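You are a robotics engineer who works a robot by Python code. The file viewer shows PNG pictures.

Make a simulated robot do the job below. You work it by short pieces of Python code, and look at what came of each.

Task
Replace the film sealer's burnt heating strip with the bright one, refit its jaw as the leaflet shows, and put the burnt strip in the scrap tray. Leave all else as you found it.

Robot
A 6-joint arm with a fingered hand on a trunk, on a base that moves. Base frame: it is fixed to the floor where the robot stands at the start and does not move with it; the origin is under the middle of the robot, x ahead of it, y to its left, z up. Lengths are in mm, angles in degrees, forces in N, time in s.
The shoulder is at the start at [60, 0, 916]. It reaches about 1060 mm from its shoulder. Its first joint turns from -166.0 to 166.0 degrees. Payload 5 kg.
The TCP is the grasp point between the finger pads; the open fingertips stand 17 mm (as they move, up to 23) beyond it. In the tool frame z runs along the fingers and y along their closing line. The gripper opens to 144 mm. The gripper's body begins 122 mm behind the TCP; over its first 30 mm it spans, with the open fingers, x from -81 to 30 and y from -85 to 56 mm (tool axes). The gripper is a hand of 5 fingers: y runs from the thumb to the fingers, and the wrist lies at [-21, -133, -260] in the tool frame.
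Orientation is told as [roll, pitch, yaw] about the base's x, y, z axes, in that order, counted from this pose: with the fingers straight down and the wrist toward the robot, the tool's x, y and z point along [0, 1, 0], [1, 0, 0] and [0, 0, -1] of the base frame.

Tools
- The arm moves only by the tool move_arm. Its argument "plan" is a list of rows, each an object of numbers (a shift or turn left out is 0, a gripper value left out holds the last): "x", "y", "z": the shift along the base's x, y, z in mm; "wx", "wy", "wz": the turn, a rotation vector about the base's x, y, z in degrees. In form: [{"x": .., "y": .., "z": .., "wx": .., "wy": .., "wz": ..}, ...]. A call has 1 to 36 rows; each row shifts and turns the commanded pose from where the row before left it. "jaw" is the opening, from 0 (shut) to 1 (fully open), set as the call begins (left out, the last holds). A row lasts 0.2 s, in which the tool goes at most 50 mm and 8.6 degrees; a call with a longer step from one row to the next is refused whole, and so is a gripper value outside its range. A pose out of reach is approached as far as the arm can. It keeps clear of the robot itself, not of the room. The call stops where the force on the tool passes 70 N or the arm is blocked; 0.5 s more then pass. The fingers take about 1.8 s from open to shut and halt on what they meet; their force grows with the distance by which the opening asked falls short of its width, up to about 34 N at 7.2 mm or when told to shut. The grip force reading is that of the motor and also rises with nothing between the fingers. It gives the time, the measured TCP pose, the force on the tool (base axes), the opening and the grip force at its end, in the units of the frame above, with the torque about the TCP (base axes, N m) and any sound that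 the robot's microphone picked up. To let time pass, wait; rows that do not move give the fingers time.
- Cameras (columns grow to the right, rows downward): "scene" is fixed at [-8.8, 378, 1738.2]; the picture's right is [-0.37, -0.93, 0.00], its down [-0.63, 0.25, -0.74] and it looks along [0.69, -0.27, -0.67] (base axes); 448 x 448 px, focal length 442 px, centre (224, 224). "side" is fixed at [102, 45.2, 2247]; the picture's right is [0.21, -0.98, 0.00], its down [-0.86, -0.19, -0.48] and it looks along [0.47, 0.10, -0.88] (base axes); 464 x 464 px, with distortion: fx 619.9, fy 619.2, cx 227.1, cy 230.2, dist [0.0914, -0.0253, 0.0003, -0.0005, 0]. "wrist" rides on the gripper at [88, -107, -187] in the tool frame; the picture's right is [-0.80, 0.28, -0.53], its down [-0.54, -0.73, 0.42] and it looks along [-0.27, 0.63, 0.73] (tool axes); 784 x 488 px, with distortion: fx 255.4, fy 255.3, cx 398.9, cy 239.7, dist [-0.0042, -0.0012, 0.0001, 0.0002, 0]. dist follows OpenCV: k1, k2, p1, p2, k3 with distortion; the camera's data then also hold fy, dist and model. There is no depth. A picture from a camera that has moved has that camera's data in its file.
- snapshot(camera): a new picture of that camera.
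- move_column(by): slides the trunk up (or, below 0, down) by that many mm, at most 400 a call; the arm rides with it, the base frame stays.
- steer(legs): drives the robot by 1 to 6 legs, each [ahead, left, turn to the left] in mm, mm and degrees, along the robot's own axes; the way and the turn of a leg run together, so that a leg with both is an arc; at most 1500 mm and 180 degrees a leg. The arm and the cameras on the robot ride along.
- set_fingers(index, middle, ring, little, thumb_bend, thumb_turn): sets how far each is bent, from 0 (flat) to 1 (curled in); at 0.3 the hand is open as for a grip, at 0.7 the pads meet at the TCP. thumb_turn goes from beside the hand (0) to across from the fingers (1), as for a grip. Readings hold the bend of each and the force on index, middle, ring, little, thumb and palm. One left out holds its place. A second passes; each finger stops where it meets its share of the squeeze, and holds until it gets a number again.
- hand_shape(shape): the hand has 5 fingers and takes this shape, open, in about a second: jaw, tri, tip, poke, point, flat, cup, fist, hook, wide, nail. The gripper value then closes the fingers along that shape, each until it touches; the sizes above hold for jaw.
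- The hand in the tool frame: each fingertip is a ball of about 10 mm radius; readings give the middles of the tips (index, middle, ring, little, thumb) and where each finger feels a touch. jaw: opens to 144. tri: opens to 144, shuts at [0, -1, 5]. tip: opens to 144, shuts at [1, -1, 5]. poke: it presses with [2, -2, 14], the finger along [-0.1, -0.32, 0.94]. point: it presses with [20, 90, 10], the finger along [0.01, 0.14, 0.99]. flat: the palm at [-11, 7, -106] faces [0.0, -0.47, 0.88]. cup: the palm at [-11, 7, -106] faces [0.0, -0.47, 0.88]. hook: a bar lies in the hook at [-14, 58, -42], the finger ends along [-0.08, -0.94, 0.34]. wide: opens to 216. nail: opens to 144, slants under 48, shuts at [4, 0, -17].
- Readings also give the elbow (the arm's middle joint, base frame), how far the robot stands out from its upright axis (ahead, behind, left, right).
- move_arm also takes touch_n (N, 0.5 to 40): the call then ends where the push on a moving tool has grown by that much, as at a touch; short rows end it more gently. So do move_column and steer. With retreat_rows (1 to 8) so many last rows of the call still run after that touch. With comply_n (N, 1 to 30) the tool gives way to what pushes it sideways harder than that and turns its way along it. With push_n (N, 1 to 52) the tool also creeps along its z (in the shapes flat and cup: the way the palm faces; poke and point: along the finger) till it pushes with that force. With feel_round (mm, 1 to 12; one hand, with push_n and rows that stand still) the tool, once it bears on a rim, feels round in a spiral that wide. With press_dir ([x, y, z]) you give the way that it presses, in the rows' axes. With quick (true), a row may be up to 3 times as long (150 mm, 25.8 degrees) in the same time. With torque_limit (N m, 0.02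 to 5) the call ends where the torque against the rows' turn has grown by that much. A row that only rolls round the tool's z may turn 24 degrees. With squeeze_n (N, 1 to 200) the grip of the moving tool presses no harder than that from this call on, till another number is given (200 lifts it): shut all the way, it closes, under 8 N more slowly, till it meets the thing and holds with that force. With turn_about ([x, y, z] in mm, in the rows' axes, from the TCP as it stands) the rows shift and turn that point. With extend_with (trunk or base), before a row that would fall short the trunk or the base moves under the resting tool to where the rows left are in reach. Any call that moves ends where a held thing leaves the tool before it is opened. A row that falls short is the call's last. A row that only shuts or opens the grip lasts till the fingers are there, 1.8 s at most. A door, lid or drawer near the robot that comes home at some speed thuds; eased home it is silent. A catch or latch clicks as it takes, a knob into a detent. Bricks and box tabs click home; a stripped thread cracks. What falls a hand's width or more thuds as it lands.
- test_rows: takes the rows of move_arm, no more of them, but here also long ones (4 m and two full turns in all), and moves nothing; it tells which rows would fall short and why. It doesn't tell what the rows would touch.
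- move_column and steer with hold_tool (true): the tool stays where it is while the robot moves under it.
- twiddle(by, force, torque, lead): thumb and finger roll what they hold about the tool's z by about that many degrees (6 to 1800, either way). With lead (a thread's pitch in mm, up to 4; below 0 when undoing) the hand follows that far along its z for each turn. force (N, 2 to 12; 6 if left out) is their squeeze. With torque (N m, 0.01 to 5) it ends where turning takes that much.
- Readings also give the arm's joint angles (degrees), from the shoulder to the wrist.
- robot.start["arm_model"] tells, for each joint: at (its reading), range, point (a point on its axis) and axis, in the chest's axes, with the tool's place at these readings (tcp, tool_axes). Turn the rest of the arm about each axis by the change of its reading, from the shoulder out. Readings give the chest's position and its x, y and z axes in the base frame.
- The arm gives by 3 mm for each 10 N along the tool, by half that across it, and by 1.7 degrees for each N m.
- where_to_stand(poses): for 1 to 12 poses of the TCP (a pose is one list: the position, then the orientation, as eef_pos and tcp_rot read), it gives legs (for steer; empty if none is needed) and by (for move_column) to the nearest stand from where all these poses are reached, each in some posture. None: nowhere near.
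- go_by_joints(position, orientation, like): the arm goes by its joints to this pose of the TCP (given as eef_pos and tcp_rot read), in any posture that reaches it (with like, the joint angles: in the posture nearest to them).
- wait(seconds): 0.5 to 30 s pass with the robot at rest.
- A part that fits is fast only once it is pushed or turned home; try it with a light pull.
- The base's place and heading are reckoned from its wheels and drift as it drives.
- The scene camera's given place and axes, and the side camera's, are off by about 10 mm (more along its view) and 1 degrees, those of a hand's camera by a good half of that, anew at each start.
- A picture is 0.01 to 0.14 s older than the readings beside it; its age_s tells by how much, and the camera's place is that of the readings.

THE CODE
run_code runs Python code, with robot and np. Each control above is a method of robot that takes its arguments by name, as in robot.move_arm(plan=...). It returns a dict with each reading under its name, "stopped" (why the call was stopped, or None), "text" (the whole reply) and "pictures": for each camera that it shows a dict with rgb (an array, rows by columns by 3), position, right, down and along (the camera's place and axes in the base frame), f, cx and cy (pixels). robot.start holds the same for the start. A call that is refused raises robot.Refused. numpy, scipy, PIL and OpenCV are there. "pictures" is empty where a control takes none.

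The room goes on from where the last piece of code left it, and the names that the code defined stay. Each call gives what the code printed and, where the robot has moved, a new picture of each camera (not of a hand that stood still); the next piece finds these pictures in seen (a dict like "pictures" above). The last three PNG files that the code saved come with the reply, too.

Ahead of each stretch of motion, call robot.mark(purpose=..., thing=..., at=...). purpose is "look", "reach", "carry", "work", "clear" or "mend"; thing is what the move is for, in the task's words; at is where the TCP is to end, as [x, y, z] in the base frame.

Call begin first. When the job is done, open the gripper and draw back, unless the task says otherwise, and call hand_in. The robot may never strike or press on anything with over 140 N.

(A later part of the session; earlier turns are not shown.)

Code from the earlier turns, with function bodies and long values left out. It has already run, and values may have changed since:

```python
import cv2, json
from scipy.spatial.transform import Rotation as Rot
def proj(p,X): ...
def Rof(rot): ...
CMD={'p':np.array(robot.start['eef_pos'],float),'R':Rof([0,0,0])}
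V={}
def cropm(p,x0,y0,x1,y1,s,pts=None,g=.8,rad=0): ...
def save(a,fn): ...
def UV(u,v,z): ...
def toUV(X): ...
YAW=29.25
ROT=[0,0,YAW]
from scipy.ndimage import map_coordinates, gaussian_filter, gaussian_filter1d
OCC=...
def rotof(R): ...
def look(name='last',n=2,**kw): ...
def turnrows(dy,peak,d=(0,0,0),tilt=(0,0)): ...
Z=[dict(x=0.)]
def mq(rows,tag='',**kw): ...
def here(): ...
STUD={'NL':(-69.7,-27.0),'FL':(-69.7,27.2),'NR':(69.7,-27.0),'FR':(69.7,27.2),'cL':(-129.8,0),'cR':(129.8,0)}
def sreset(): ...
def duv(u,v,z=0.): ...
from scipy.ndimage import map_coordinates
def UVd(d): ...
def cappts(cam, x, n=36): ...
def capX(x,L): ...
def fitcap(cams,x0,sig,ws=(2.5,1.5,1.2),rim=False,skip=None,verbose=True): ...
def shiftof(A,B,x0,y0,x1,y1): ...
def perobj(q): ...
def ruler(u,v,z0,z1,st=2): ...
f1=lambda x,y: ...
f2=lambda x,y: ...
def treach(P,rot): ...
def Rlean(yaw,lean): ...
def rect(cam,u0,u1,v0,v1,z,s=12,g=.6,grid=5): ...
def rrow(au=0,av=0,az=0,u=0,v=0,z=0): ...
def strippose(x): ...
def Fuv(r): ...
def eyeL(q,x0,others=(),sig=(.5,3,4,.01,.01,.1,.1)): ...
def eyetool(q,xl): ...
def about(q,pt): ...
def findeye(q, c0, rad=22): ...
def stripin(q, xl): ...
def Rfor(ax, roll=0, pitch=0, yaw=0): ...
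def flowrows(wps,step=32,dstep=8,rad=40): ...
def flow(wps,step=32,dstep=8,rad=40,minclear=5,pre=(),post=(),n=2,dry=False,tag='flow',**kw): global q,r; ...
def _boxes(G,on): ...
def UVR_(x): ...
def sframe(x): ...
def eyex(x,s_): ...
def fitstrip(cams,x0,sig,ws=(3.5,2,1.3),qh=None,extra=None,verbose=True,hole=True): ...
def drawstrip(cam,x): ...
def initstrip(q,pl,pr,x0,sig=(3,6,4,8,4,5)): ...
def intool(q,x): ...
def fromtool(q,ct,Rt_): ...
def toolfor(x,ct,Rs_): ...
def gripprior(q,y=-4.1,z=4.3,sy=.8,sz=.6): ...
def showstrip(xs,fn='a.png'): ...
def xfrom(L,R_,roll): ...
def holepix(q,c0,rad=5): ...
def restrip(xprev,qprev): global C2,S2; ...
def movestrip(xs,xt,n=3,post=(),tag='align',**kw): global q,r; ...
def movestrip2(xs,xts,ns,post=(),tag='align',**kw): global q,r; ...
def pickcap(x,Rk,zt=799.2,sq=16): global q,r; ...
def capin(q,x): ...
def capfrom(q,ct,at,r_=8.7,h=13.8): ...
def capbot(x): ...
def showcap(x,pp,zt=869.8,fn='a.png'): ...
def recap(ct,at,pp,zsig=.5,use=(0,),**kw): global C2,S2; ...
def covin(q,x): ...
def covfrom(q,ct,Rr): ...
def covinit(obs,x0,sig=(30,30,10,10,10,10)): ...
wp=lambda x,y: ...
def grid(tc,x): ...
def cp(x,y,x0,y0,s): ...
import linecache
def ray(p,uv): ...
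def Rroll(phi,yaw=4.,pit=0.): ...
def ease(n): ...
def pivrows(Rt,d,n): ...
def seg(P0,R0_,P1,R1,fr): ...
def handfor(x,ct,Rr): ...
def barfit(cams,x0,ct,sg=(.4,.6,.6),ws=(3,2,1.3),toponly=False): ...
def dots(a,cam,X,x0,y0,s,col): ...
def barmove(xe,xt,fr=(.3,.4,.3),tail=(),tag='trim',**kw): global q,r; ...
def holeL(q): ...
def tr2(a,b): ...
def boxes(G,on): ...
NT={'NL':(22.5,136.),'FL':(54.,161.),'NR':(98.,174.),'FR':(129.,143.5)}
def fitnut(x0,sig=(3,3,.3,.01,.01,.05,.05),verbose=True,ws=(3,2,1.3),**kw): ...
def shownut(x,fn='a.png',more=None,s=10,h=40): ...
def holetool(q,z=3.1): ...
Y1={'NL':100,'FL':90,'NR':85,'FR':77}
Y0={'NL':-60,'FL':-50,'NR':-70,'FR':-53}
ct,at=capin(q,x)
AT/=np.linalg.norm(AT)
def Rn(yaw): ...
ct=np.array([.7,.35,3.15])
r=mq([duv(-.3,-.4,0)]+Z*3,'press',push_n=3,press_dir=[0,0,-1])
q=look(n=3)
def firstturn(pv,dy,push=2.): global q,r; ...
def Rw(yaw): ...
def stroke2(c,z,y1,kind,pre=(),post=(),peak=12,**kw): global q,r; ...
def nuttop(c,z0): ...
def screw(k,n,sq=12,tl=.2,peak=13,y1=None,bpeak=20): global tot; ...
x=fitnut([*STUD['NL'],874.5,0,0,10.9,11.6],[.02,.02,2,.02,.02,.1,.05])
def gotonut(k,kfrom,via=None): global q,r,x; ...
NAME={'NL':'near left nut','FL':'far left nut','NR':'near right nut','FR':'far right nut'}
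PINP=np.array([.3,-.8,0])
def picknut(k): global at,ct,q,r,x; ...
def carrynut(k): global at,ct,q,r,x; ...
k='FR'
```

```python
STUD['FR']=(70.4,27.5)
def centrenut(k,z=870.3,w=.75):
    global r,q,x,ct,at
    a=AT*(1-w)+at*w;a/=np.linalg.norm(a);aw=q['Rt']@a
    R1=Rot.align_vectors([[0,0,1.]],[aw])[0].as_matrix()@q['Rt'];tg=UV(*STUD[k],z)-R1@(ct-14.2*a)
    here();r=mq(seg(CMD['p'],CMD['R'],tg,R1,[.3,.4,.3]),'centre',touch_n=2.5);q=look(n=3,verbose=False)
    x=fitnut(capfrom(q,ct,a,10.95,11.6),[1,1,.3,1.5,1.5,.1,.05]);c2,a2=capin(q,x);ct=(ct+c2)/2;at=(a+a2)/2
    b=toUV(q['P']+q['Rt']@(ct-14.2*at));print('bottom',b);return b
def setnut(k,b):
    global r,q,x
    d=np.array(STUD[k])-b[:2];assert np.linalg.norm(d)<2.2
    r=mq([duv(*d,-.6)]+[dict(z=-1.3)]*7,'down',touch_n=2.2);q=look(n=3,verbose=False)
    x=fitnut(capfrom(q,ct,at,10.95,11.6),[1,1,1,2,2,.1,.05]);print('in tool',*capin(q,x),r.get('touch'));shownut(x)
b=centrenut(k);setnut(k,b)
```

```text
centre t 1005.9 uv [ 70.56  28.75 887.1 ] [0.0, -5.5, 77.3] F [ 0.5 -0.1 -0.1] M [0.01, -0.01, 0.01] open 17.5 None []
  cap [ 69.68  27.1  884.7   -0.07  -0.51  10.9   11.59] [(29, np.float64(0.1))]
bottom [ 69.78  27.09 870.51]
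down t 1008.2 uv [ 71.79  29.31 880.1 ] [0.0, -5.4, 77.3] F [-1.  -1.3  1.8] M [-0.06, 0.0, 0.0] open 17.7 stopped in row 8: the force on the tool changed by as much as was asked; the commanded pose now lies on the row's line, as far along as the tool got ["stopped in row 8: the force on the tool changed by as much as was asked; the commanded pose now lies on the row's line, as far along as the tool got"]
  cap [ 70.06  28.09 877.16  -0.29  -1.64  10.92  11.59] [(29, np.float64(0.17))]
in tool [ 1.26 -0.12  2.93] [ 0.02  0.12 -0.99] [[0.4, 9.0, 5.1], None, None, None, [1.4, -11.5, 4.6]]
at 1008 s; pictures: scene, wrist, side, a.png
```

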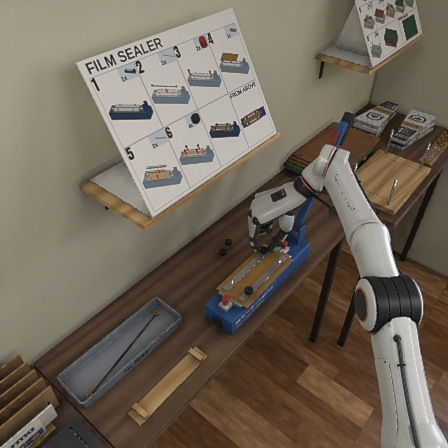

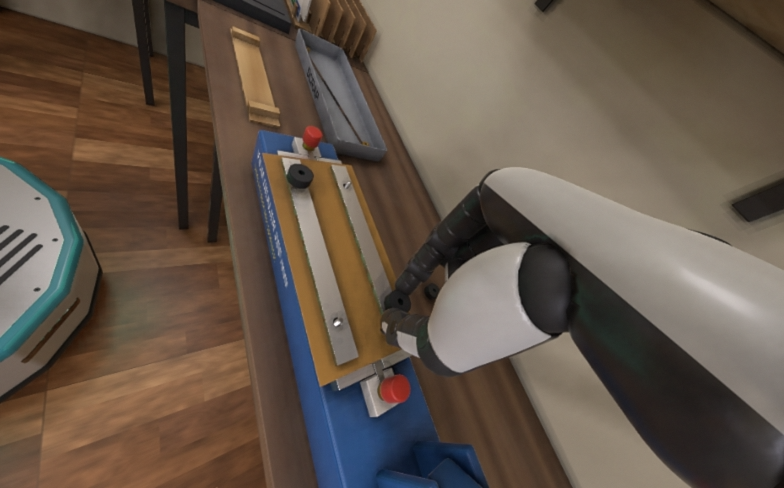

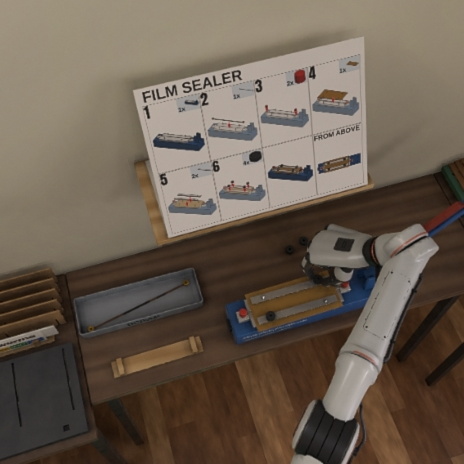

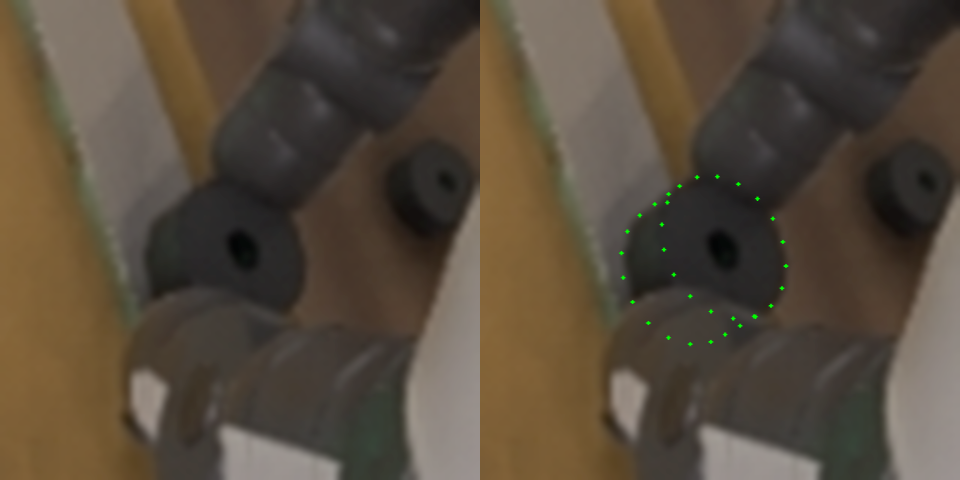

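```python
STUD['FR']=(70.2,27.8)
robot.mark(purpose='work',thing=NAME[k],at=[float(v_) for v_ in UV(*STUD[k],878)])
firstturn(UV(*STUD[k],872)-q['P'],Y0[k]-Y1[k],1.8)
x=fitnut([*STUD[k],877.2,0,0,10.9,11.6],[.3,.3,2,2,2,.1,.05]);print('in tool',*capin(q,x))
assert not r['stopped'] and abs(x[2]-877.1)<1.2
tot=Y1[k]-Y0[k];sreset()
print(screw(k,5))
```

```text
screw t 1011.9 uv [ 68.78  26.19 879.9 ] [0.0, -5.7, -52.5] F [ 3.3 -0.8  2.4] M [-0.01, 0.03, 0.03] open 17.5 None []
peak 12
  track uv [ 70.23  27.05 879.36] rot [ -0.27  -5.66 -52.35] vs read [ 1.46 -0.84 -0.54] n 129 mad 0.16 out 0.04
[9.1, 7.0] [[0.7, 11.2, 5.6], None, None, None, [0.7, -9.9, 4.0]] [2.31 2.49 2.4 ]
  cap [ 70.42  28.12 877.83   0.45   0.05  10.89  11.59] [(23, np.float64(0.48))]
in tool [1.04 0.19 1.55] [-0.01  0.1  -1.  ]
back t 1016.2 z 878.2 err [-1.1 -0.  -0.9] F [ 0.  -0.1  0. ] Mz -0.03 f [0.0, 0.1] 
screw t 1020.5 z 877.4 err [ 0.7  0.1 -1.5] F [ 0.2  1.7 -0.9] Mz 0.0 f [11.7, 10.9] 
   top open 877.33 at 130, shut 877.09 at 259 [[-0.9, 11.3, 5.4], [0.9, -9.8, 4.3]]
back t 1024.5 z 878.8 err [-0.  -0.  -0.1] F [-0.1 -0.5  0.8] Mz 0.01 f [0.1, 0.0] 
screw t 1028.6 z 878.0 err [-0.2 -1.  -0.6] F [ 4.2  3.5 -0.1] Mz 0.01 f [12.9, 7.8] 
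   top open 876.71 at 259, shut 877.07 at 389 [[1.0, 10.7, 4.8], [1.9, -11.0, 3.3]]
back t 1033.3 z 878.4 err [ 0.1 -0.  -0.2] F [ 0.3  0.4 -0.7] Mz -0.05 f [0.0, 0.1] 
screw t 1037.5 z 878.2 err [ 0.1  0.4 -0.2] F [2.8 0.  0.3] Mz 0.03 f [12.2, 9.6] 
   top open 876.50 at 389, shut 876.86 at 519 [[0.5, 11.2, 6.2], [0.4, -10.0, 4.1]]
back t 1041.5 z 877.9 err [ 0.4  0.2 -0.5] F [-0.1  0.   0.5] Mz -0.03 f [0.0, 0.1] 
screw t 1045.8 z 877.4 err [ 0.  -0.5 -0.8] F [4.5 3.4 0.9] Mz 0.02 f [13.9, 9.1] 
   top open 876.09 at 519, shut 876.41 at 649 [[0.3, 11.5, 6.3], [1.2, -10.1, 3.7]]
back t 1050.5 z 878.1 err [-0.   0.1 -0. ] F [0.1 1.  0. ] Mz -0.03 f [0.1, 0.1] 
screw t 1055.1 z 877.6 err [-0.4  0.2 -0.4] F [3.9 3.  0.2] Mz 0.01 f [12.9, 8.1] 
   top open 875.88 at 649, shut 876.05 at 779 [[0.2, 11.9, 5.3], [2.3, -10.4, 3.2]]
None
at 1055 s; pictures: scene, wrist, side
```

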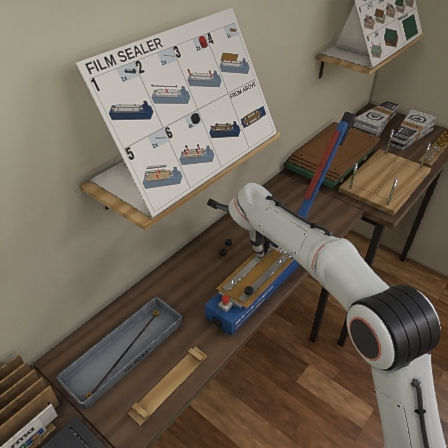

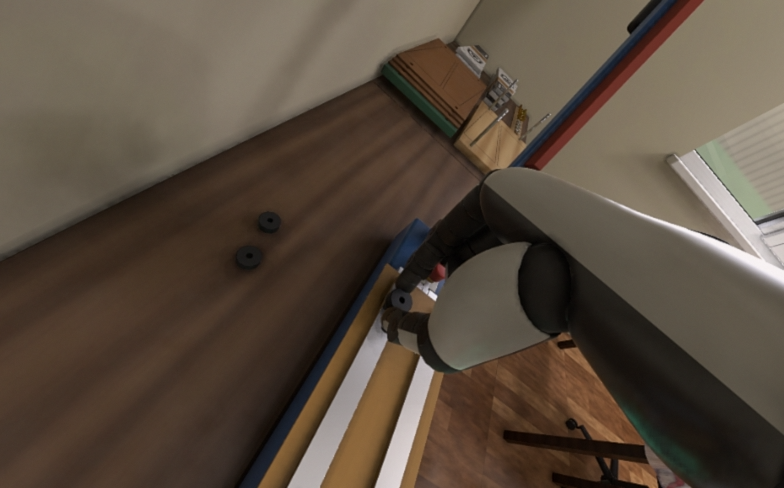

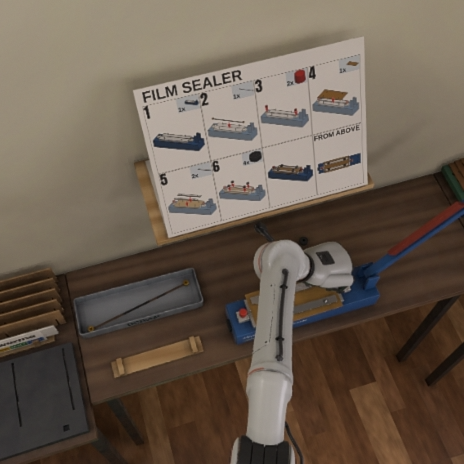

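```python
def finish(k):
    s=None
    while tot+Y1[k]-Y0[k]<1500 and s is None: s=screw(k,1,tl=.17)
    if s is None:
        for i in range(2):
            s=screw(k,1,sq=20,tl=.2,peak=9)
            if s: break
    print(s,tot,r['moment'],r['stopped'])
finish(k)
```

```text
back t 1059.9 z 876.8 err [-0.5  0.  -1.2] F [ 0.2  0.5 -0.2] Mz -0.04 f [0.0, 0.0] 
screw t 1064.2 z 877.0 err [-0.2 -0.4 -1. ] F [ 2.7  3.1 -1.3] Mz 0.0 f [12.1, 7.7] 
   top open 875.50 at 779, shut 875.73 at 909 [[0.0, 11.3, 6.3], [2.7, -10.4, 3.7]]
back t 1069.0 z 877.6 err [-0.5 -0.2 -0.4] F [ 0.1 -0.5 -0.1] Mz 0.02 f [0.0, 0.0] 
screw t 1073.7 z 877.7 err [ 0.1  0.5 -0.3] F [ 2.8  2.6 -2. ] Mz -0.04 f [11.8, 7.9] 
   top open 875.08 at 909, shut 875.49 at 1038 [[-0.5, 12.2, 5.8], [1.8, -9.9, 5.0]]
back t 1078.6 z 878.2 err [-0.3  1.   0.2] F [0.4 0.7 1.1] Mz 0.04 f [0.0, 0.0] 
screw t 1083.0 z 877.5 err [-0.3  0.4 -0.5] F [ 3.   3.4 -1.6] Mz 0.04 f [14.0, 9.6] 
   top open 874.87 at 1038, shut 875.04 at 1168 [[0.1, 11.7, 5.8], [2.5, -9.0, 4.9]]
back t 1087.8 z 878.7 err [-0.1  0.5  0.7] F [ 0.3 -0.1  0.7] Mz -0.05 f [0.1, 0.0] 
screw t 1092.3 z 878.5 err [-0.1  0.4  0.5] F [1.3 2.1 0.7] Mz -0.01 f [12.5, 10.0] 
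   top open 874.52 at 1168, shut 874.44 at 1298 [[1.7, 11.9, 5.8], [2.2, -10.1, 4.8]]
back t 1096.3 z 878.5 err [0.2 0.3 0.5] F [-0.3 -0.6 -0.1] Mz -0.01 f [0.0, 0.1] 
screw t 1100.5 z 878.0 err [ 0.1  0.3 -0. ] F [ 3.9  3.2 -1.6] Mz 0.08 f [13.7, 10.0] 
   top open 874.31 at 1298, shut 874.41 at 1427 [[-1.5, 12.3, 6.6], [1.9, -9.8, 4.7]]
back t 1105.3 z 878.3 err [0.3 0.5 0.3] F [0.1 0.6 0.9] Mz 0.0 f [0.0, 0.0] 
screw t 1110.6 [ 69.7   28.5  878.12] [  0.78  -1.53 -36.62] F [2.16 0.17 0.3 ] M [0.0, 0.03, 0.26] ['stopped in row 19: the torque grew by the amount asked; the commanded pose is now the measured one']
   top open 874.42 at 1427, shut 875.35 at 1540 [[-0.1, 11.1, 5.6], [0.4, -10.5, 4.3]]
stopped 1540.7654141737055 [0.0, 0.03, 0.26] stopped in row 19: the torque grew by the amount asked; the commanded pose is now the measured one
at 1111 s; pictures: scene, wrist, side
```

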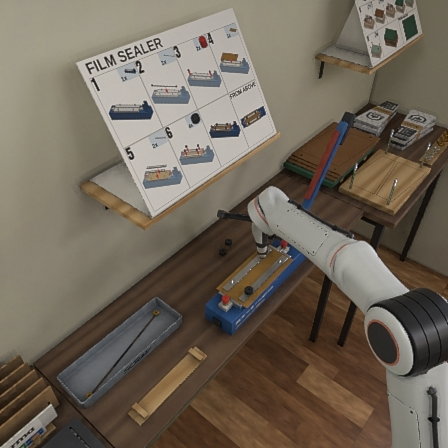

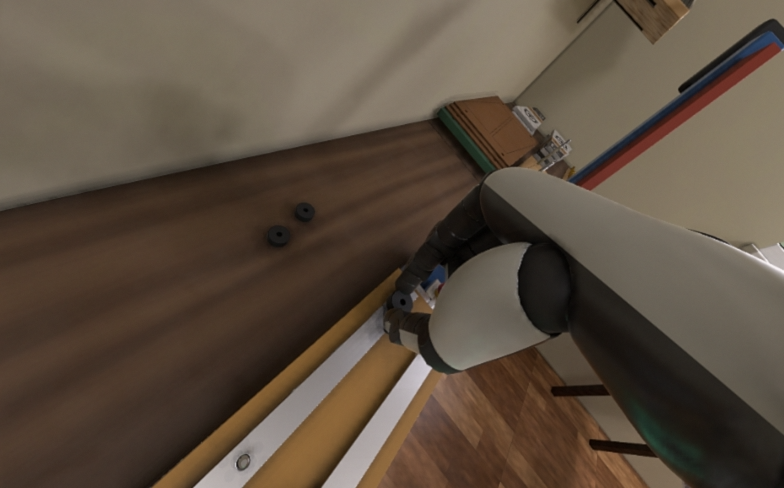

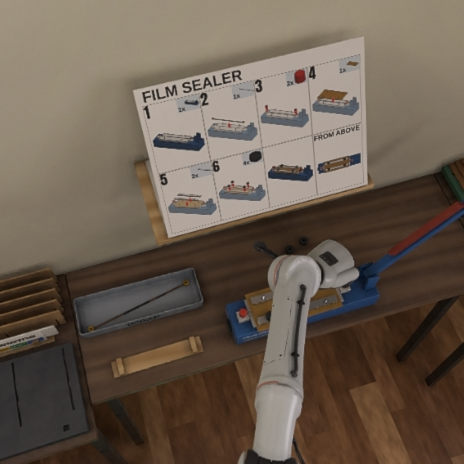

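```python
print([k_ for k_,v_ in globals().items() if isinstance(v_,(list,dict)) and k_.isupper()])
ref=q;y0=rotof(q['Rt'])[2]
pv=UV(*STUD[k],872)-q['P']
r=mq([dict(wz=-2.)]*6+Z*3,'snug',turn_about=[float(v_) for v_ in pv],torque_limit=.11);q=look(n=3,verbose=False)
print(rotof(q['Rt'])[2]-y0,r['moment'],r['finger forces'][::4],r.get('touch'),r['fingertips'][::4])
a=rect(ref,50,90,8,48,874.5,12,g=.45);b=rect(q,50,90,8,48,874.5,12,g=.45);save(np.hstack([a,b]),'a.png')
```

```text
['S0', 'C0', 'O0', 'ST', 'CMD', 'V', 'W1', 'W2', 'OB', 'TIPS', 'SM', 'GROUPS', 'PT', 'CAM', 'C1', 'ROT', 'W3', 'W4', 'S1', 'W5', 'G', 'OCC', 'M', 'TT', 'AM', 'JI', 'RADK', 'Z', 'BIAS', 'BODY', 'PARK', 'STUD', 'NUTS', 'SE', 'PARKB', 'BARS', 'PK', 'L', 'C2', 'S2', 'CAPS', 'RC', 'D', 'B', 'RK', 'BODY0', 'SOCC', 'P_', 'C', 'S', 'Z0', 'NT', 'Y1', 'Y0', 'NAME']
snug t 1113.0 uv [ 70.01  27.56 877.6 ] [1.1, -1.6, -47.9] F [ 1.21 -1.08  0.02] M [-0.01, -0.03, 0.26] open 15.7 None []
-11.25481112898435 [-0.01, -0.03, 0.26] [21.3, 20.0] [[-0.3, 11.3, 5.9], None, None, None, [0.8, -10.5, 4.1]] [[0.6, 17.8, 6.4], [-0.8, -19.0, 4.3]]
at 1113 s; pictures: scene, wrist, side, a.png
```

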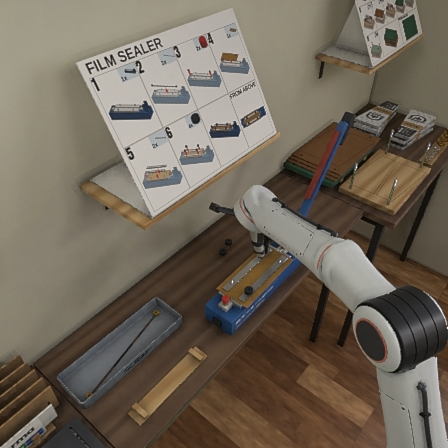

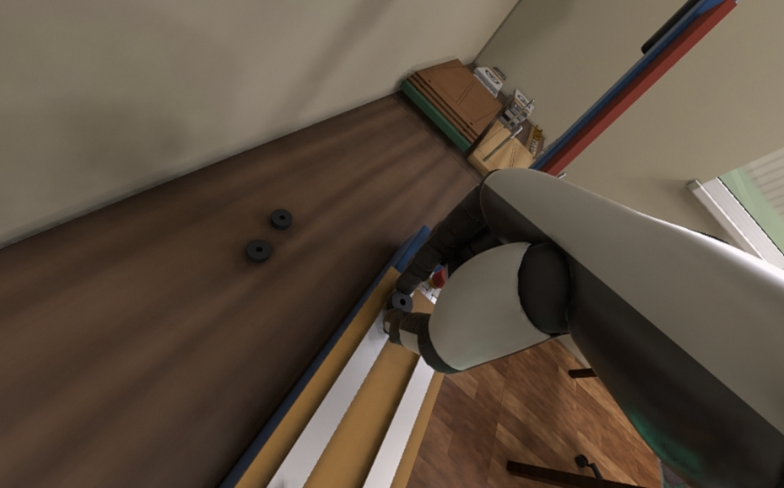

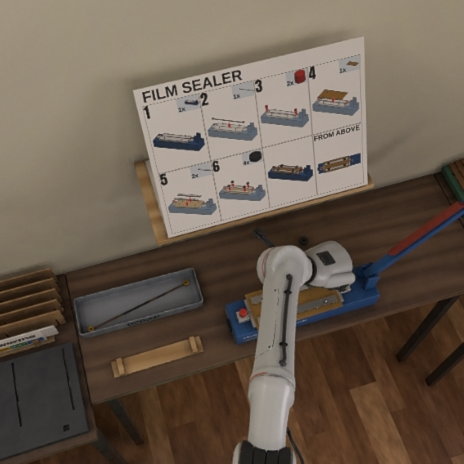

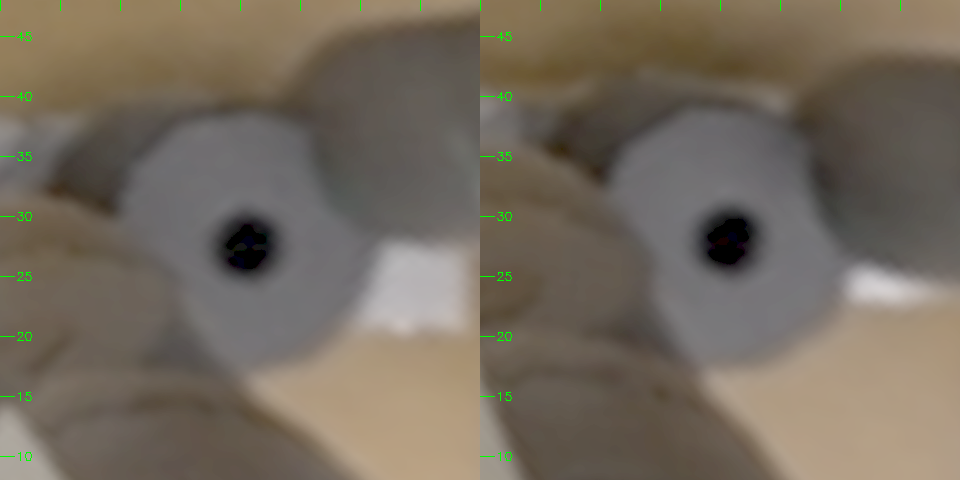

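```python
def rimphase(p,c,arcs,z=874.4):
    th=np.concatenate([np.arange(a,b,2.) for a,b in arcs]);rr=np.arange(8.5,13.5,.05);g=p['rgb'].astype(float);out=[]
    for t in th:
        d=np.array([np.cos(np.radians(t)),np.sin(np.radians(t))]);X=UV(*c,z)+np.outer(rr,UVd([*d,0]));uv=proj(p,X)
        pr=np.array([map_coordinates(g[...,i],[uv[:,1],uv[:,0]],order=3,mode='nearest') if False else cv2.remap(g[...,i].astype(np.float32),uv[:,0].astype(np.float32)[None],uv[:,1].astype(np.float32)[None],cv2.INTER_CUBIC)[0] for i in range(3)])
        gr=np.linalg.norm(gaussian_filter1d(pr,6,axis=1,order=1),axis=0);gr[:15]=0;gr[-15:]=0;w_=np.maximum(0,gr-.6*gr.max());out.append((w_*rr).sum()/w_.sum())
    out=np.array(out);t=np.radians(th);cols=[np.cos(12*t),np.sin(12*t)]
    for a,b in arcs:
        m=(th>=a)&(th<b);s_=(th-(a+b)/2)/30;cols+=[m*1.,m*s_,m*s_**2]
    s=np.linalg.lstsq(np.array(cols).T,out,rcond=None)[0];return np.hypot(*s[:2]).round(2),(np.degrees(np.arctan2(s[1],s[0]))/12%30).round(1),np.std(out-np.array(cols).T@s).round(2)
for p,c,sh in((ref,(70.6,27.7),0),(q,(70.7,28.1),-8)):
    print(rimphase(p,c,[(75+sh,165+sh)]),rimphase(p,c,[(268+sh,352+sh)]))
a=cropm(ref,380,280,424,324,12,g=.45);b=cropm(q,380,280,424,324,12,g=.45);save(np.hstack([a,b]),'a.png')
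```

```text
(np.float64(0.18), np.float64(25.9), np.float64(0.12)) (np.float64(0.21), np.float64(29.8), np.float64(0.21))
(np.float64(0.23), np.float64(18.0), np.float64(0.09)) (np.float64(0.25), np.float64(19.5), np.float64(0.16))
at 1113 s; pictures: a.png
```

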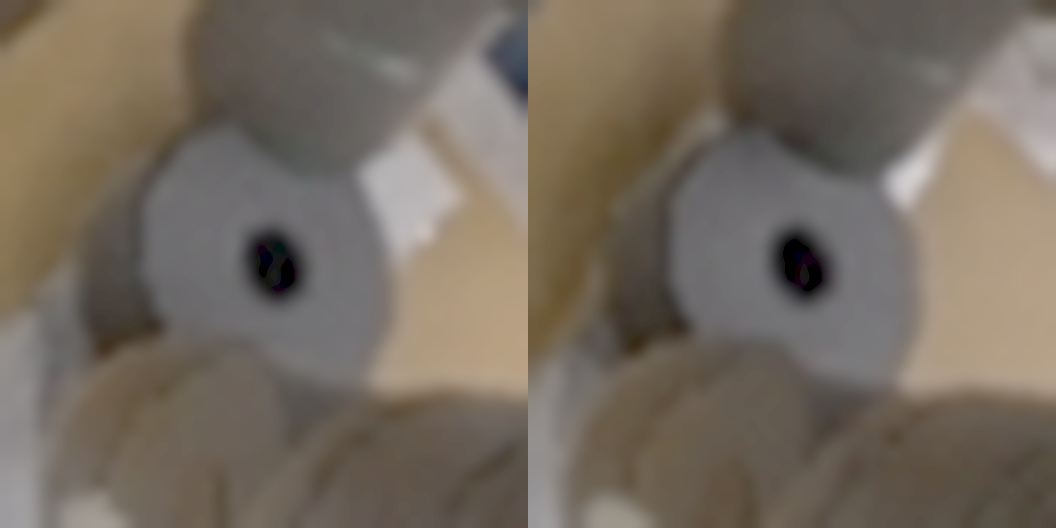

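```python
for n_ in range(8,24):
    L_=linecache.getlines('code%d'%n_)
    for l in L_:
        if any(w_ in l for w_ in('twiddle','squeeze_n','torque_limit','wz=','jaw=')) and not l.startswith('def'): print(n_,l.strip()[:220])
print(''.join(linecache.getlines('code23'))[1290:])
print({k_:(toUV(v_['tcp']).round(1).tolist(),rotof(v_['R']).round(0).tolist(),v_.get('open')) for k_,v_ in V.items() if k_[0] in 'WT' and 'tcp' in v_})
```

```text
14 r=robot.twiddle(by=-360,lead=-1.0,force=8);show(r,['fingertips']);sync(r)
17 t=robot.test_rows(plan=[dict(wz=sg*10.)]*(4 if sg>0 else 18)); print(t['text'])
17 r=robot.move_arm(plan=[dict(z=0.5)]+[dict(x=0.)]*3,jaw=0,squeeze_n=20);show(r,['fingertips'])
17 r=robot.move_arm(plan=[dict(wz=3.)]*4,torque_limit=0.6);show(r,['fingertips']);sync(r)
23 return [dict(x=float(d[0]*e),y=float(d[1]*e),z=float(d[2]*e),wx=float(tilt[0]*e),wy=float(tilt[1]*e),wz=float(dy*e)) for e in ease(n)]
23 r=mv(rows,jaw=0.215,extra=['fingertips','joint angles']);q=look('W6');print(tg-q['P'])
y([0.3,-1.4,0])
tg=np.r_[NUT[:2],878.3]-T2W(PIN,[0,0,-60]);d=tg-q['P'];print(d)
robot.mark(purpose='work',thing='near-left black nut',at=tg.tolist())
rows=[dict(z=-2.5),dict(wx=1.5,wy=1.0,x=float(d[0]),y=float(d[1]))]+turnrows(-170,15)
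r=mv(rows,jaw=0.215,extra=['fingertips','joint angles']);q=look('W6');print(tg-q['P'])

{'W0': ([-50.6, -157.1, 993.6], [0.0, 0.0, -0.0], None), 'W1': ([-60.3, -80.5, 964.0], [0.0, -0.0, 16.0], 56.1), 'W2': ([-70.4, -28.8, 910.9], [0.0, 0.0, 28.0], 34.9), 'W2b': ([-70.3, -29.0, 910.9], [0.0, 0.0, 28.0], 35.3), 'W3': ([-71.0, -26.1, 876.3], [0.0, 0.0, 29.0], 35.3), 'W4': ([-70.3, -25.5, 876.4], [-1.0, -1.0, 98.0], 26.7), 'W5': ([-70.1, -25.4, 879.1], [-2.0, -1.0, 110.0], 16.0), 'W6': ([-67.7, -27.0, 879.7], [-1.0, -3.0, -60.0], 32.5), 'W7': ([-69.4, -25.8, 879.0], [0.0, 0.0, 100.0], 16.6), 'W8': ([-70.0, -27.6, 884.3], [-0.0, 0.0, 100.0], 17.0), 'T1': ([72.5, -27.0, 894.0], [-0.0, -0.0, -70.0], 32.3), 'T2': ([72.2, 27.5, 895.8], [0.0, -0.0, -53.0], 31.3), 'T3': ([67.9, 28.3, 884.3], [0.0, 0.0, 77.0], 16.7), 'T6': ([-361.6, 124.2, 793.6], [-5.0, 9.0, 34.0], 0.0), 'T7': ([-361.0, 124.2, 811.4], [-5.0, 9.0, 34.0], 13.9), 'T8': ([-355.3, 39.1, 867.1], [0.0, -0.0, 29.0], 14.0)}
at 1113 s; pictures: none, as the robot has not moved
```

```python
OCC['nutFR']=([59,16,860],[82,39,875])
k='FL';gotonut(k,'FR')
```

```text
off t 1115.0 uv [ 70.13  29.21 902.6 ] [1.0, -1.6, -48.6] F [-0.4 -0.2 -0.1] M [0.0, -0.03, 0.01] open 30.1 None []
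rows 18 clear {'shelf': 10, 'leaf': 34, 'jaw': 32}
flow t 1119.1 uv [ 52.35 160.78 817.2 ] [0.2, 0.1, 29.1] F [ 0.  -0.1 -0.4] M [-0.01, 0.01, 0.02] open 30.1 None []
  track uv [ 52.06 161.73 816.  ] rot [ 0.27 -0.02 29.22] vs read [ 0.69  0.72 -1.2 ] n 53 mad 0.22 out 0.19
      err uv [-2.24 -0.07 -1.  ]
  cap [ 52.9  162.28 794.54  -0.    -0.    10.93  11.59] [(35, np.float64(0.28))]
[-0.94  0.55 21.45]
at 1119 s; pictures: scene, wrist, side, a.png
```

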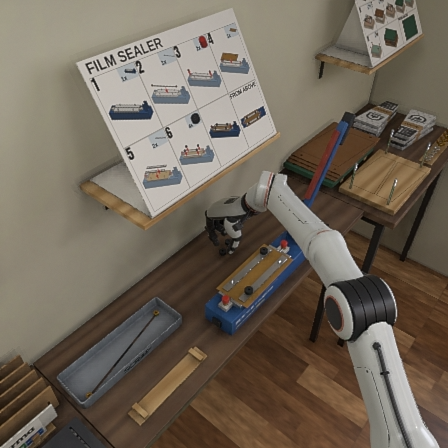

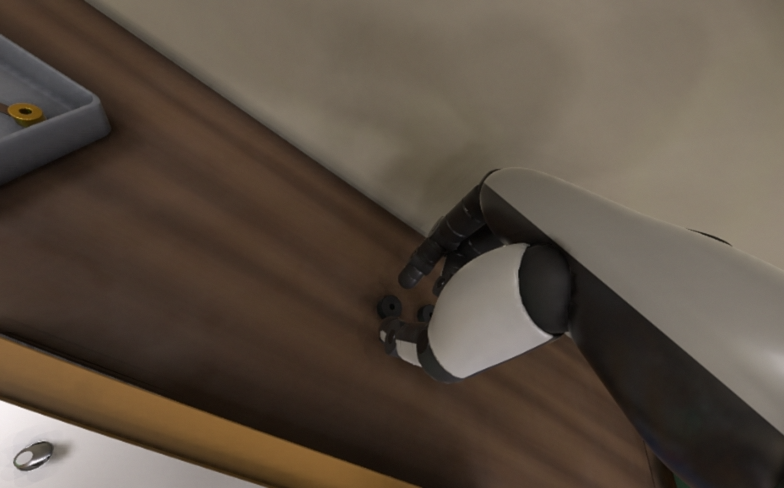

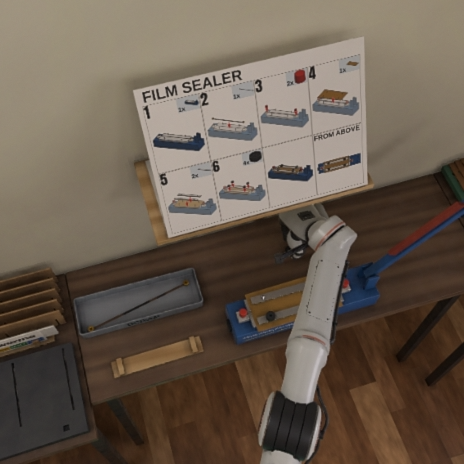

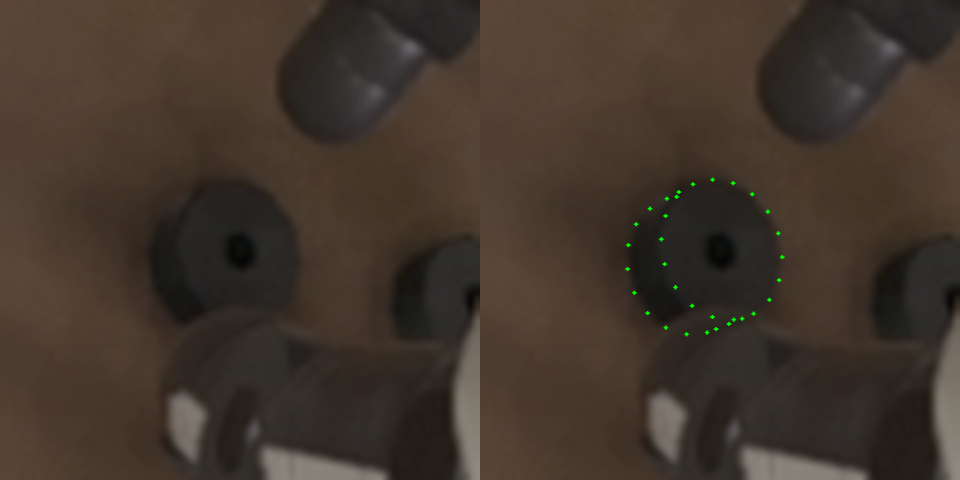

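```python
AT=np.array([0,.085,-1.]);AT/=np.linalg.norm(AT);RL=Rot.align_vectors([[0,0,-1.]],[AT])[0].as_matrix()
picknut(k);carrynut(k)
```

```text
down t 1120.7 uv [ 53.97 161.82 800.1 ] [0.2, 0.1, 29.1] F [-0.4 -0.3  0.2] M [-0.02, -0.01, 0.01] open 30.1 None []
  cap [ 51.86 162.53 794.51  -0.    -0.    10.92  11.58] [(41, np.float64(0.27))]
nut in tool [ 0.13 -0.81  4.09] None
shut t 1122.2 uv [ 55.16 161.5  799.3 ] [0.2, 0.1, 29.0] F [0.09 0.21 0.45] M [0.01, -0.03, -0.01] open 18.5 None []
[ 53.17 163.18 797.84] [7.4, 7.4] [[2.5, 8.6, 5.1], None, None, None, [-0.1, -12.2, 4.0]]
  cap [ 52.86 161.19 794.46  -0.    -0.    10.91  11.58] [(29, np.float64(0.41))]
nut in tool [ 0.29 -1.98  3.39]
rows 17 clear {'shelf': 10, 'leaf': 32, 'jaw': 33}
flow t 1126.1 uv [-69.57  27.8  891.4 ] [-0.3, -5.1, 89.5] F [0.1 0.8 0.4] M [0.04, -0.02, 0.0] open 18.9 None []
  track uv [-70.05  28.07 891.28] rot [-0.41 -5.17 89.57] vs read [ 0.01  0.55 -0.12] n 228 mad 0.14 out 0.02
      err uv [ 1.19 -0.51  1.64]
[6.9, 6.8] [[1.6, 8.8, 5.1], None, None, None, [0.5, -12.0, 4.7]]
  cap [-70.28  27.6  887.7   -1.41  -0.99  10.89  11.59] [(30, np.float64(0.13))]
in tool [ 0.55 -0.35  3.56] [-0.02  0.12 -0.99] bottom [-70.08  27.32 876.12]
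at 1126 s; pictures: scene, wrist, side, a.png
```

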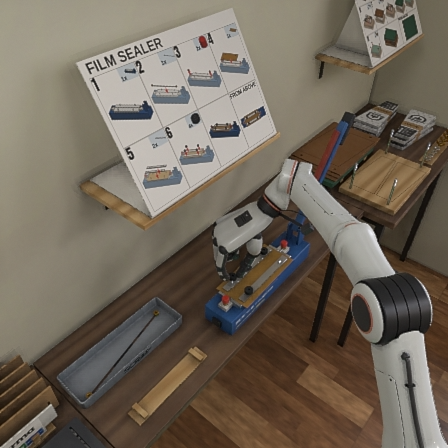

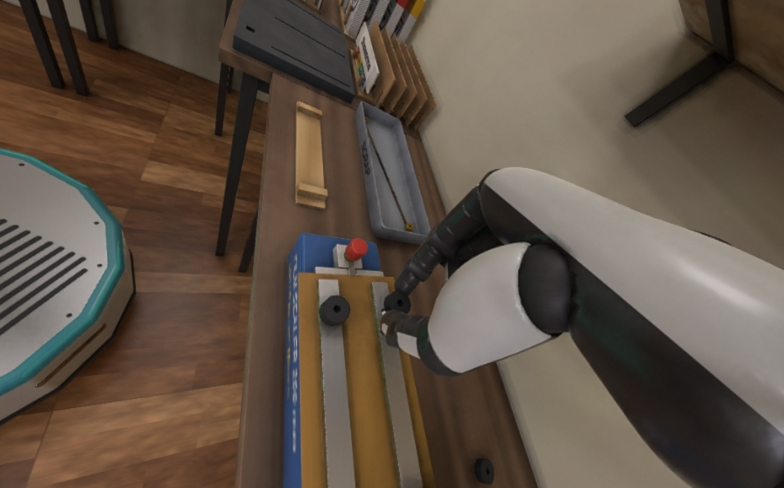

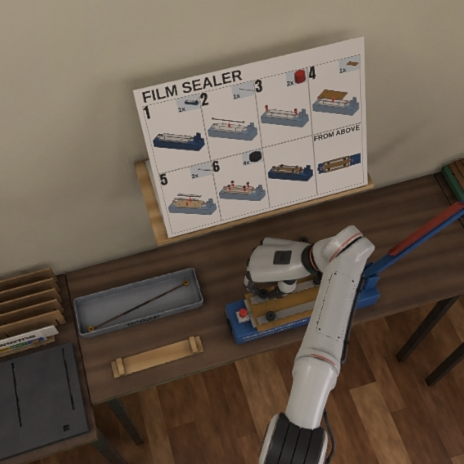

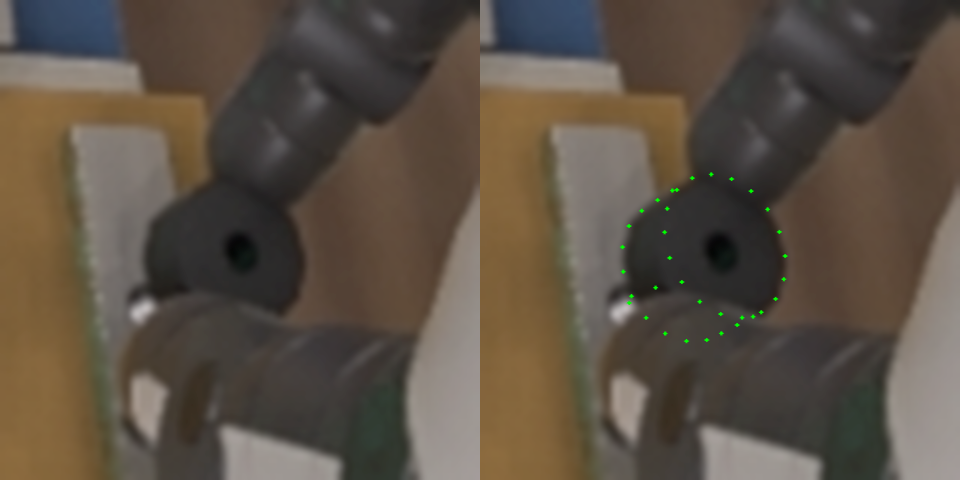

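```python
def setnut2(k):
    global r,q,x
    b=toUV(q['P']+q['Rt']@(ct-14.2*at));d=np.array(STUD[k])-b[:2];print('bottom',b,'shift',d);assert np.linalg.norm(d)<1.3
    n=int(np.ceil((b[2]-3.5-861.5)/1.3))
    r=mq([duv(*d*.6,-1.5),duv(*d*.4,-2.)]+[dict(z=-1.3)]*n,'down',touch_n=2.2);q=look(n=3,verbose=False)
    x=fitnut(capfrom(q,ct,at,10.95,11.6),[1,1,1,2,2,.1,.05]);print('in tool',*capin(q,x),r.get('touch'));shownut(x)
STUD['FL']=(-69.8,27.6);setnut2(k)
```

```text
bottom [-70.04  27.25 873.51] shift [0.24 0.35]
down t 1128.6 uv [-67.56  27.7  879.9 ] [-0.3, -5.1, 89.4] F [1.3 0.4 1.2] M [-0.09, -0.01, -0.01] open 18.9 stopped in row 9: the force on the tool changed by as much as was asked; the commanded pose now lies on the row's line, as far along as the tool got ["stopped in row 9: the force on the tool changed by as much as was asked; the commanded pose now lies on the row's line, as far along as the tool got"]
  cap [-70.06  28.57 877.25  -1.53  -2.73  10.9   11.59] [(31, np.float64(0.21))]
in tool [0.16 0.21 3.52] [-0.01  0.14 -0.99] [[1.5, 10.3, 4.9], None, None, None, [-0.4, -11.4, 3.7]]
at 1129 s; pictures: scene, wrist, side, a.png
```

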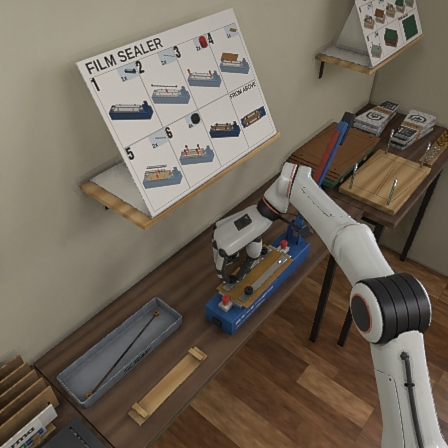

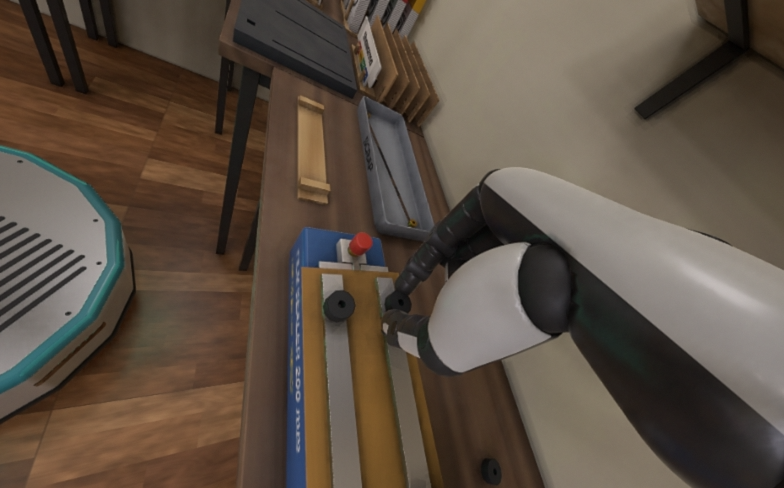

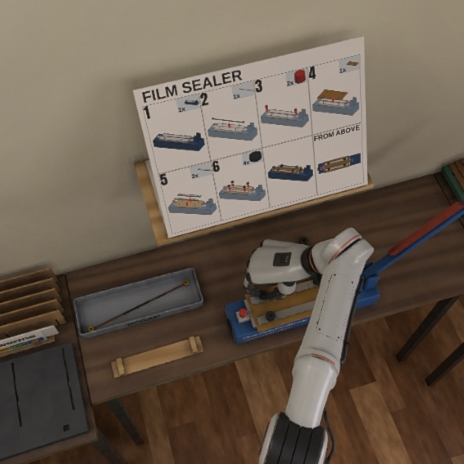

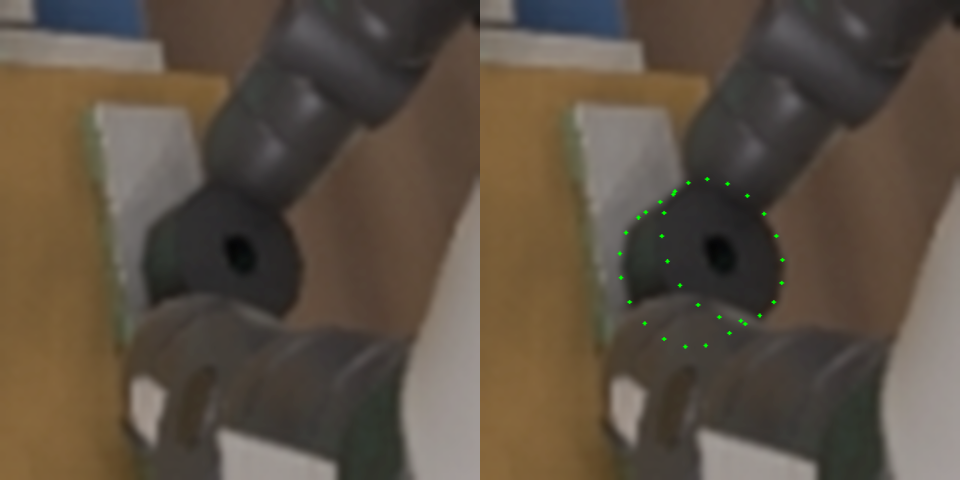

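```python
STUD['FL']=(-69.8,27.8)
robot.mark(purpose='work',thing=NAME[k],at=[float(v_) for v_ in UV(*STUD[k],878)])
def firstturn(k,xn,push=1.8):
    global r,q
    c=UV(xn[0],xn[1],872);d=(UV(*STUD[k],872)-c)*.7;pv=c-q['P']
    rows=turnrows(Y0[k]-Y1[k],12)
    for w_,e_ in zip(rows,(.5,.5)): w_['x']+=float(d[0]*e_);w_['y']+=float(d[1]*e_)
    r=mq(rows,'screw',turn_about=[float(v_) for v_ in pv],push_n=push,press_dir=[0,0,-1],torque_limit=.2)
    q=look(n=3,verbose=False);print(r['finger forces'][::4],r.get('touch'),Fuv(r))
firstturn(k,x)
x=fitnut([*STUD[k],877.2,0,0,10.9,11.6],[.3,.3,2,2,2,.1,.05]);print('in tool',*capin(q,x))
assert not r['stopped'] and abs(x[2]-877.1)<1.2
tot=Y1[k]-Y0[k];sreset()
print(screw(k,4))
```

```text
screw t 1132.5 uv [-69.29  27.07 880.2 ] [-0.2, -5.0, -50.4] F [ 0.9 -2.5  2.7] M [-0.02, -0.03, 0.02] open 17.5 None []
[8.0, 5.8] [[0.9, 11.4, 4.3], None, None, None, [-0.3, -10.6, 4.0]] [ 2.62 -0.44  2.7 ]
  cap [-69.61  28.22 877.7    0.8    0.03  10.95  11.6 ] [(24, np.float64(0.3))]
in tool [ 0.61 -1.13  1.03] [-0.02  0.08 -1.  ]
back t 1136.7 z 879.5 err [-0.6  1.5  0.3] F [-0.3  0.1  0. ] Mz -0.01 f [0.1, 0.1] 
screw t 1141.4 z 877.7 err [ 1.3 -1.1 -1.2] F [1.9 2.  0.1] Mz 0.0 f [13.1, 10.6] 
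   top open 877.74 at 140, shut 876.91 at 279 [[0.7, 10.2, 5.4], [1.1, -11.6, 4.1]]
back t 1145.6 z 879.1 err [0.1 0.5 0.3] F [-0.1  0.5  0.5] Mz 0.02 f [0.0, 0.1] 
screw t 1150.5 z 877.6 err [ 0.4 -0.6 -1. ] F [ 2.  -0.1 -0.8] Mz 0.01 f [11.5, 9.5] 
   top open 877.30 at 279, shut 876.66 at 419 [[1.2, 10.7, 5.4], [-0.2, -10.2, 4.5]]
back t 1154.8 z 879.1 err [ 0.6 -0.1  0.5] F [0.6 0.5 0.1] Mz 0.01 f [0.0, 0.0] 
screw t 1159.8 z 877.4 err [ 0.3 -0.7 -0.9] F [ 3.9 -1.3 -1.3] Mz -0.02 f [12.6, 9.4] 
   top open 877.02 at 419, shut 876.21 at 558 [[0.5, 11.5, 6.3], [0.2, -9.9, 4.5]]
back t 1164.9 z 879.3 err [ 1.2 -0.2  1. ] F [-0.7 -1.1  0.5] Mz 0.01 f [0.0, 0.0] 
screw t 1169.8 z 877.4 err [-0.1 -1.1 -0.7] F [ 1.8 -0.1 -1. ] Mz 0.01 f [11.7, 9.4] 
   top open 876.82 at 558, shut 875.95 at 698 [[0.6, 10.3, 6.1], [0.7, -10.5, 3.6]]
None
at 1170 s; pictures: scene, wrist, side
```

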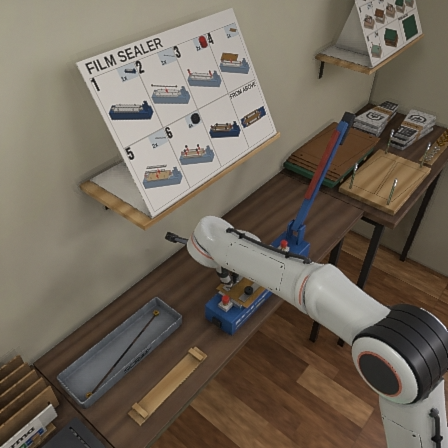

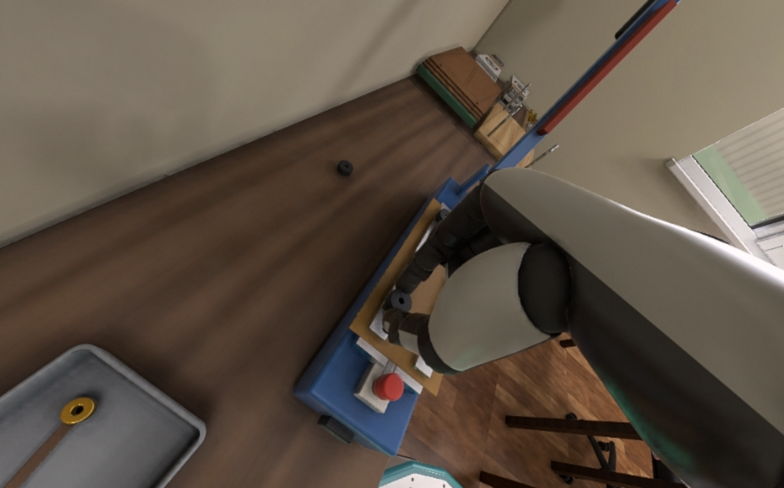

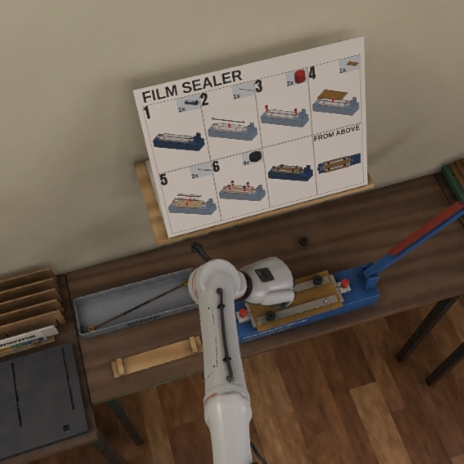

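```python
finish(k)
```

```text
back t 1174.1 z 877.6 err [ 0.6  0.3 -0.4] F [-0.3 -1.4  1.5] Mz 0.0 f [0.0, 0.6] 
   TOUCH [([-3.8, -30.2, 16.8], array([-41.86,  17.71, 860.28]))]
screw t 1179.1 z 876.5 err [-0.3  0.2 -1.5] F [ 3.8 -1.7 -2.1] Mz 0.0 f [12.7, 8.6] 
   top open 876.28 at 698, shut 875.63 at 838 [[0.9, 12.1, 6.0], [-0.5, -9.2, 4.0]]
back t 1184.2 z 878.2 err [ 0.  -0.   0.2] F [0.  0.2 0.7] Mz 0.01 f [0.0, 0.0] 
screw t 1189.0 z 877.8 err [ 0.3 -0.2 -0.2] F [ 5.2  1.5 -0.1] Mz -0.02 f [12.5, 7.0] 
   top open 876.09 at 838, shut 875.73 at 978 [[1.0, 11.0, 5.9], [1.0, -9.8, 4.7]]
back t 1194.1 z 878.2 err [-0.5  0.3  0.2] F [-0.4  0.7  0.4] Mz 0.01 f [0.0, 0.0] 
screw t 1199.1 z 877.0 err [ 0.5  0.7 -1. ] F [ 4.5 -0.4  0.5] Mz 0.02 f [13.4, 9.1] 
   top open 875.76 at 978, shut 875.09 at 1119 [[0.5, 11.9, 5.8], [1.0, -9.0, 5.6]]
back t 1204.2 z 877.8 err [-0.1 -0.3 -0.2] F [-0.3 -0.4 -1. ] Mz 0.03 f [0.0, 0.0] 
screw t 1209.1 z 876.3 err [-0.8  0.6 -1.7] F [ 4.5  0.  -0.4] Mz 0.02 f [11.7, 7.5] 
   top open 875.38 at 1119, shut 874.50 at 1259 [[1.2, 12.8, 6.2], [1.0, -8.4, 3.5]]
back t 1213.8 z 877.2 err [ 0.5  0.8 -0.8] F [ 0.3  0.5 -0.3] Mz -0.02 f [0.1, 0.0] 
screw t 1218.3 z 876.8 err [ 0.4 -1.3 -1.2] F [ 6.3  1.  -1.9] Mz 0.03 f [15.1, 7.9] 
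   top open 875.18 at 1259, shut 874.22 at 1399 [[1.0, 11.3, 7.3], [0.8, -11.2, 4.0]]
back t 1223.8 z 877.4 err [-0.3  0.6 -0.6] F [0.9 0.2 0.8] Mz -0.02 f [0.0, 0.9] 
   TOUCH [([-4.1, -30.0, 16.2], array([-42.6 ,  17.3 , 860.59]))]
screw t 1229.7 z 876.9 err [ 0.3 -0.3 -1.1] F [ 7.4  2.  -6. ] Mz 0.08 f [24.2, 15.3] 
   top open 874.82 at 1399, shut 874.10 at 1538 [[-0.7, 10.8, 7.1], [1.6, -10.0, 5.4]]
back t 1234.7 z 877.2 err [-0.3  0.3 -0.8] F [-0.7  0.3  0.1] Mz 0.03 f [0.1, 0.0] 
screw t 1241.5 z 882.0 err [4.5 3.6 4. ] F [ 1.8 10.2  4.7] Mz 0.0 f [8.2, 4.6] 
   top open 874.51 at 1538, shut 874.50 at 1678 [[0.5, 5.9, 11.0], [-0.1, -6.5, 12.0]]
None 1678.0288160893704 [0.0, -0.08, 0.0] None
at 1241 s; pictures: scene, wrist, side
```

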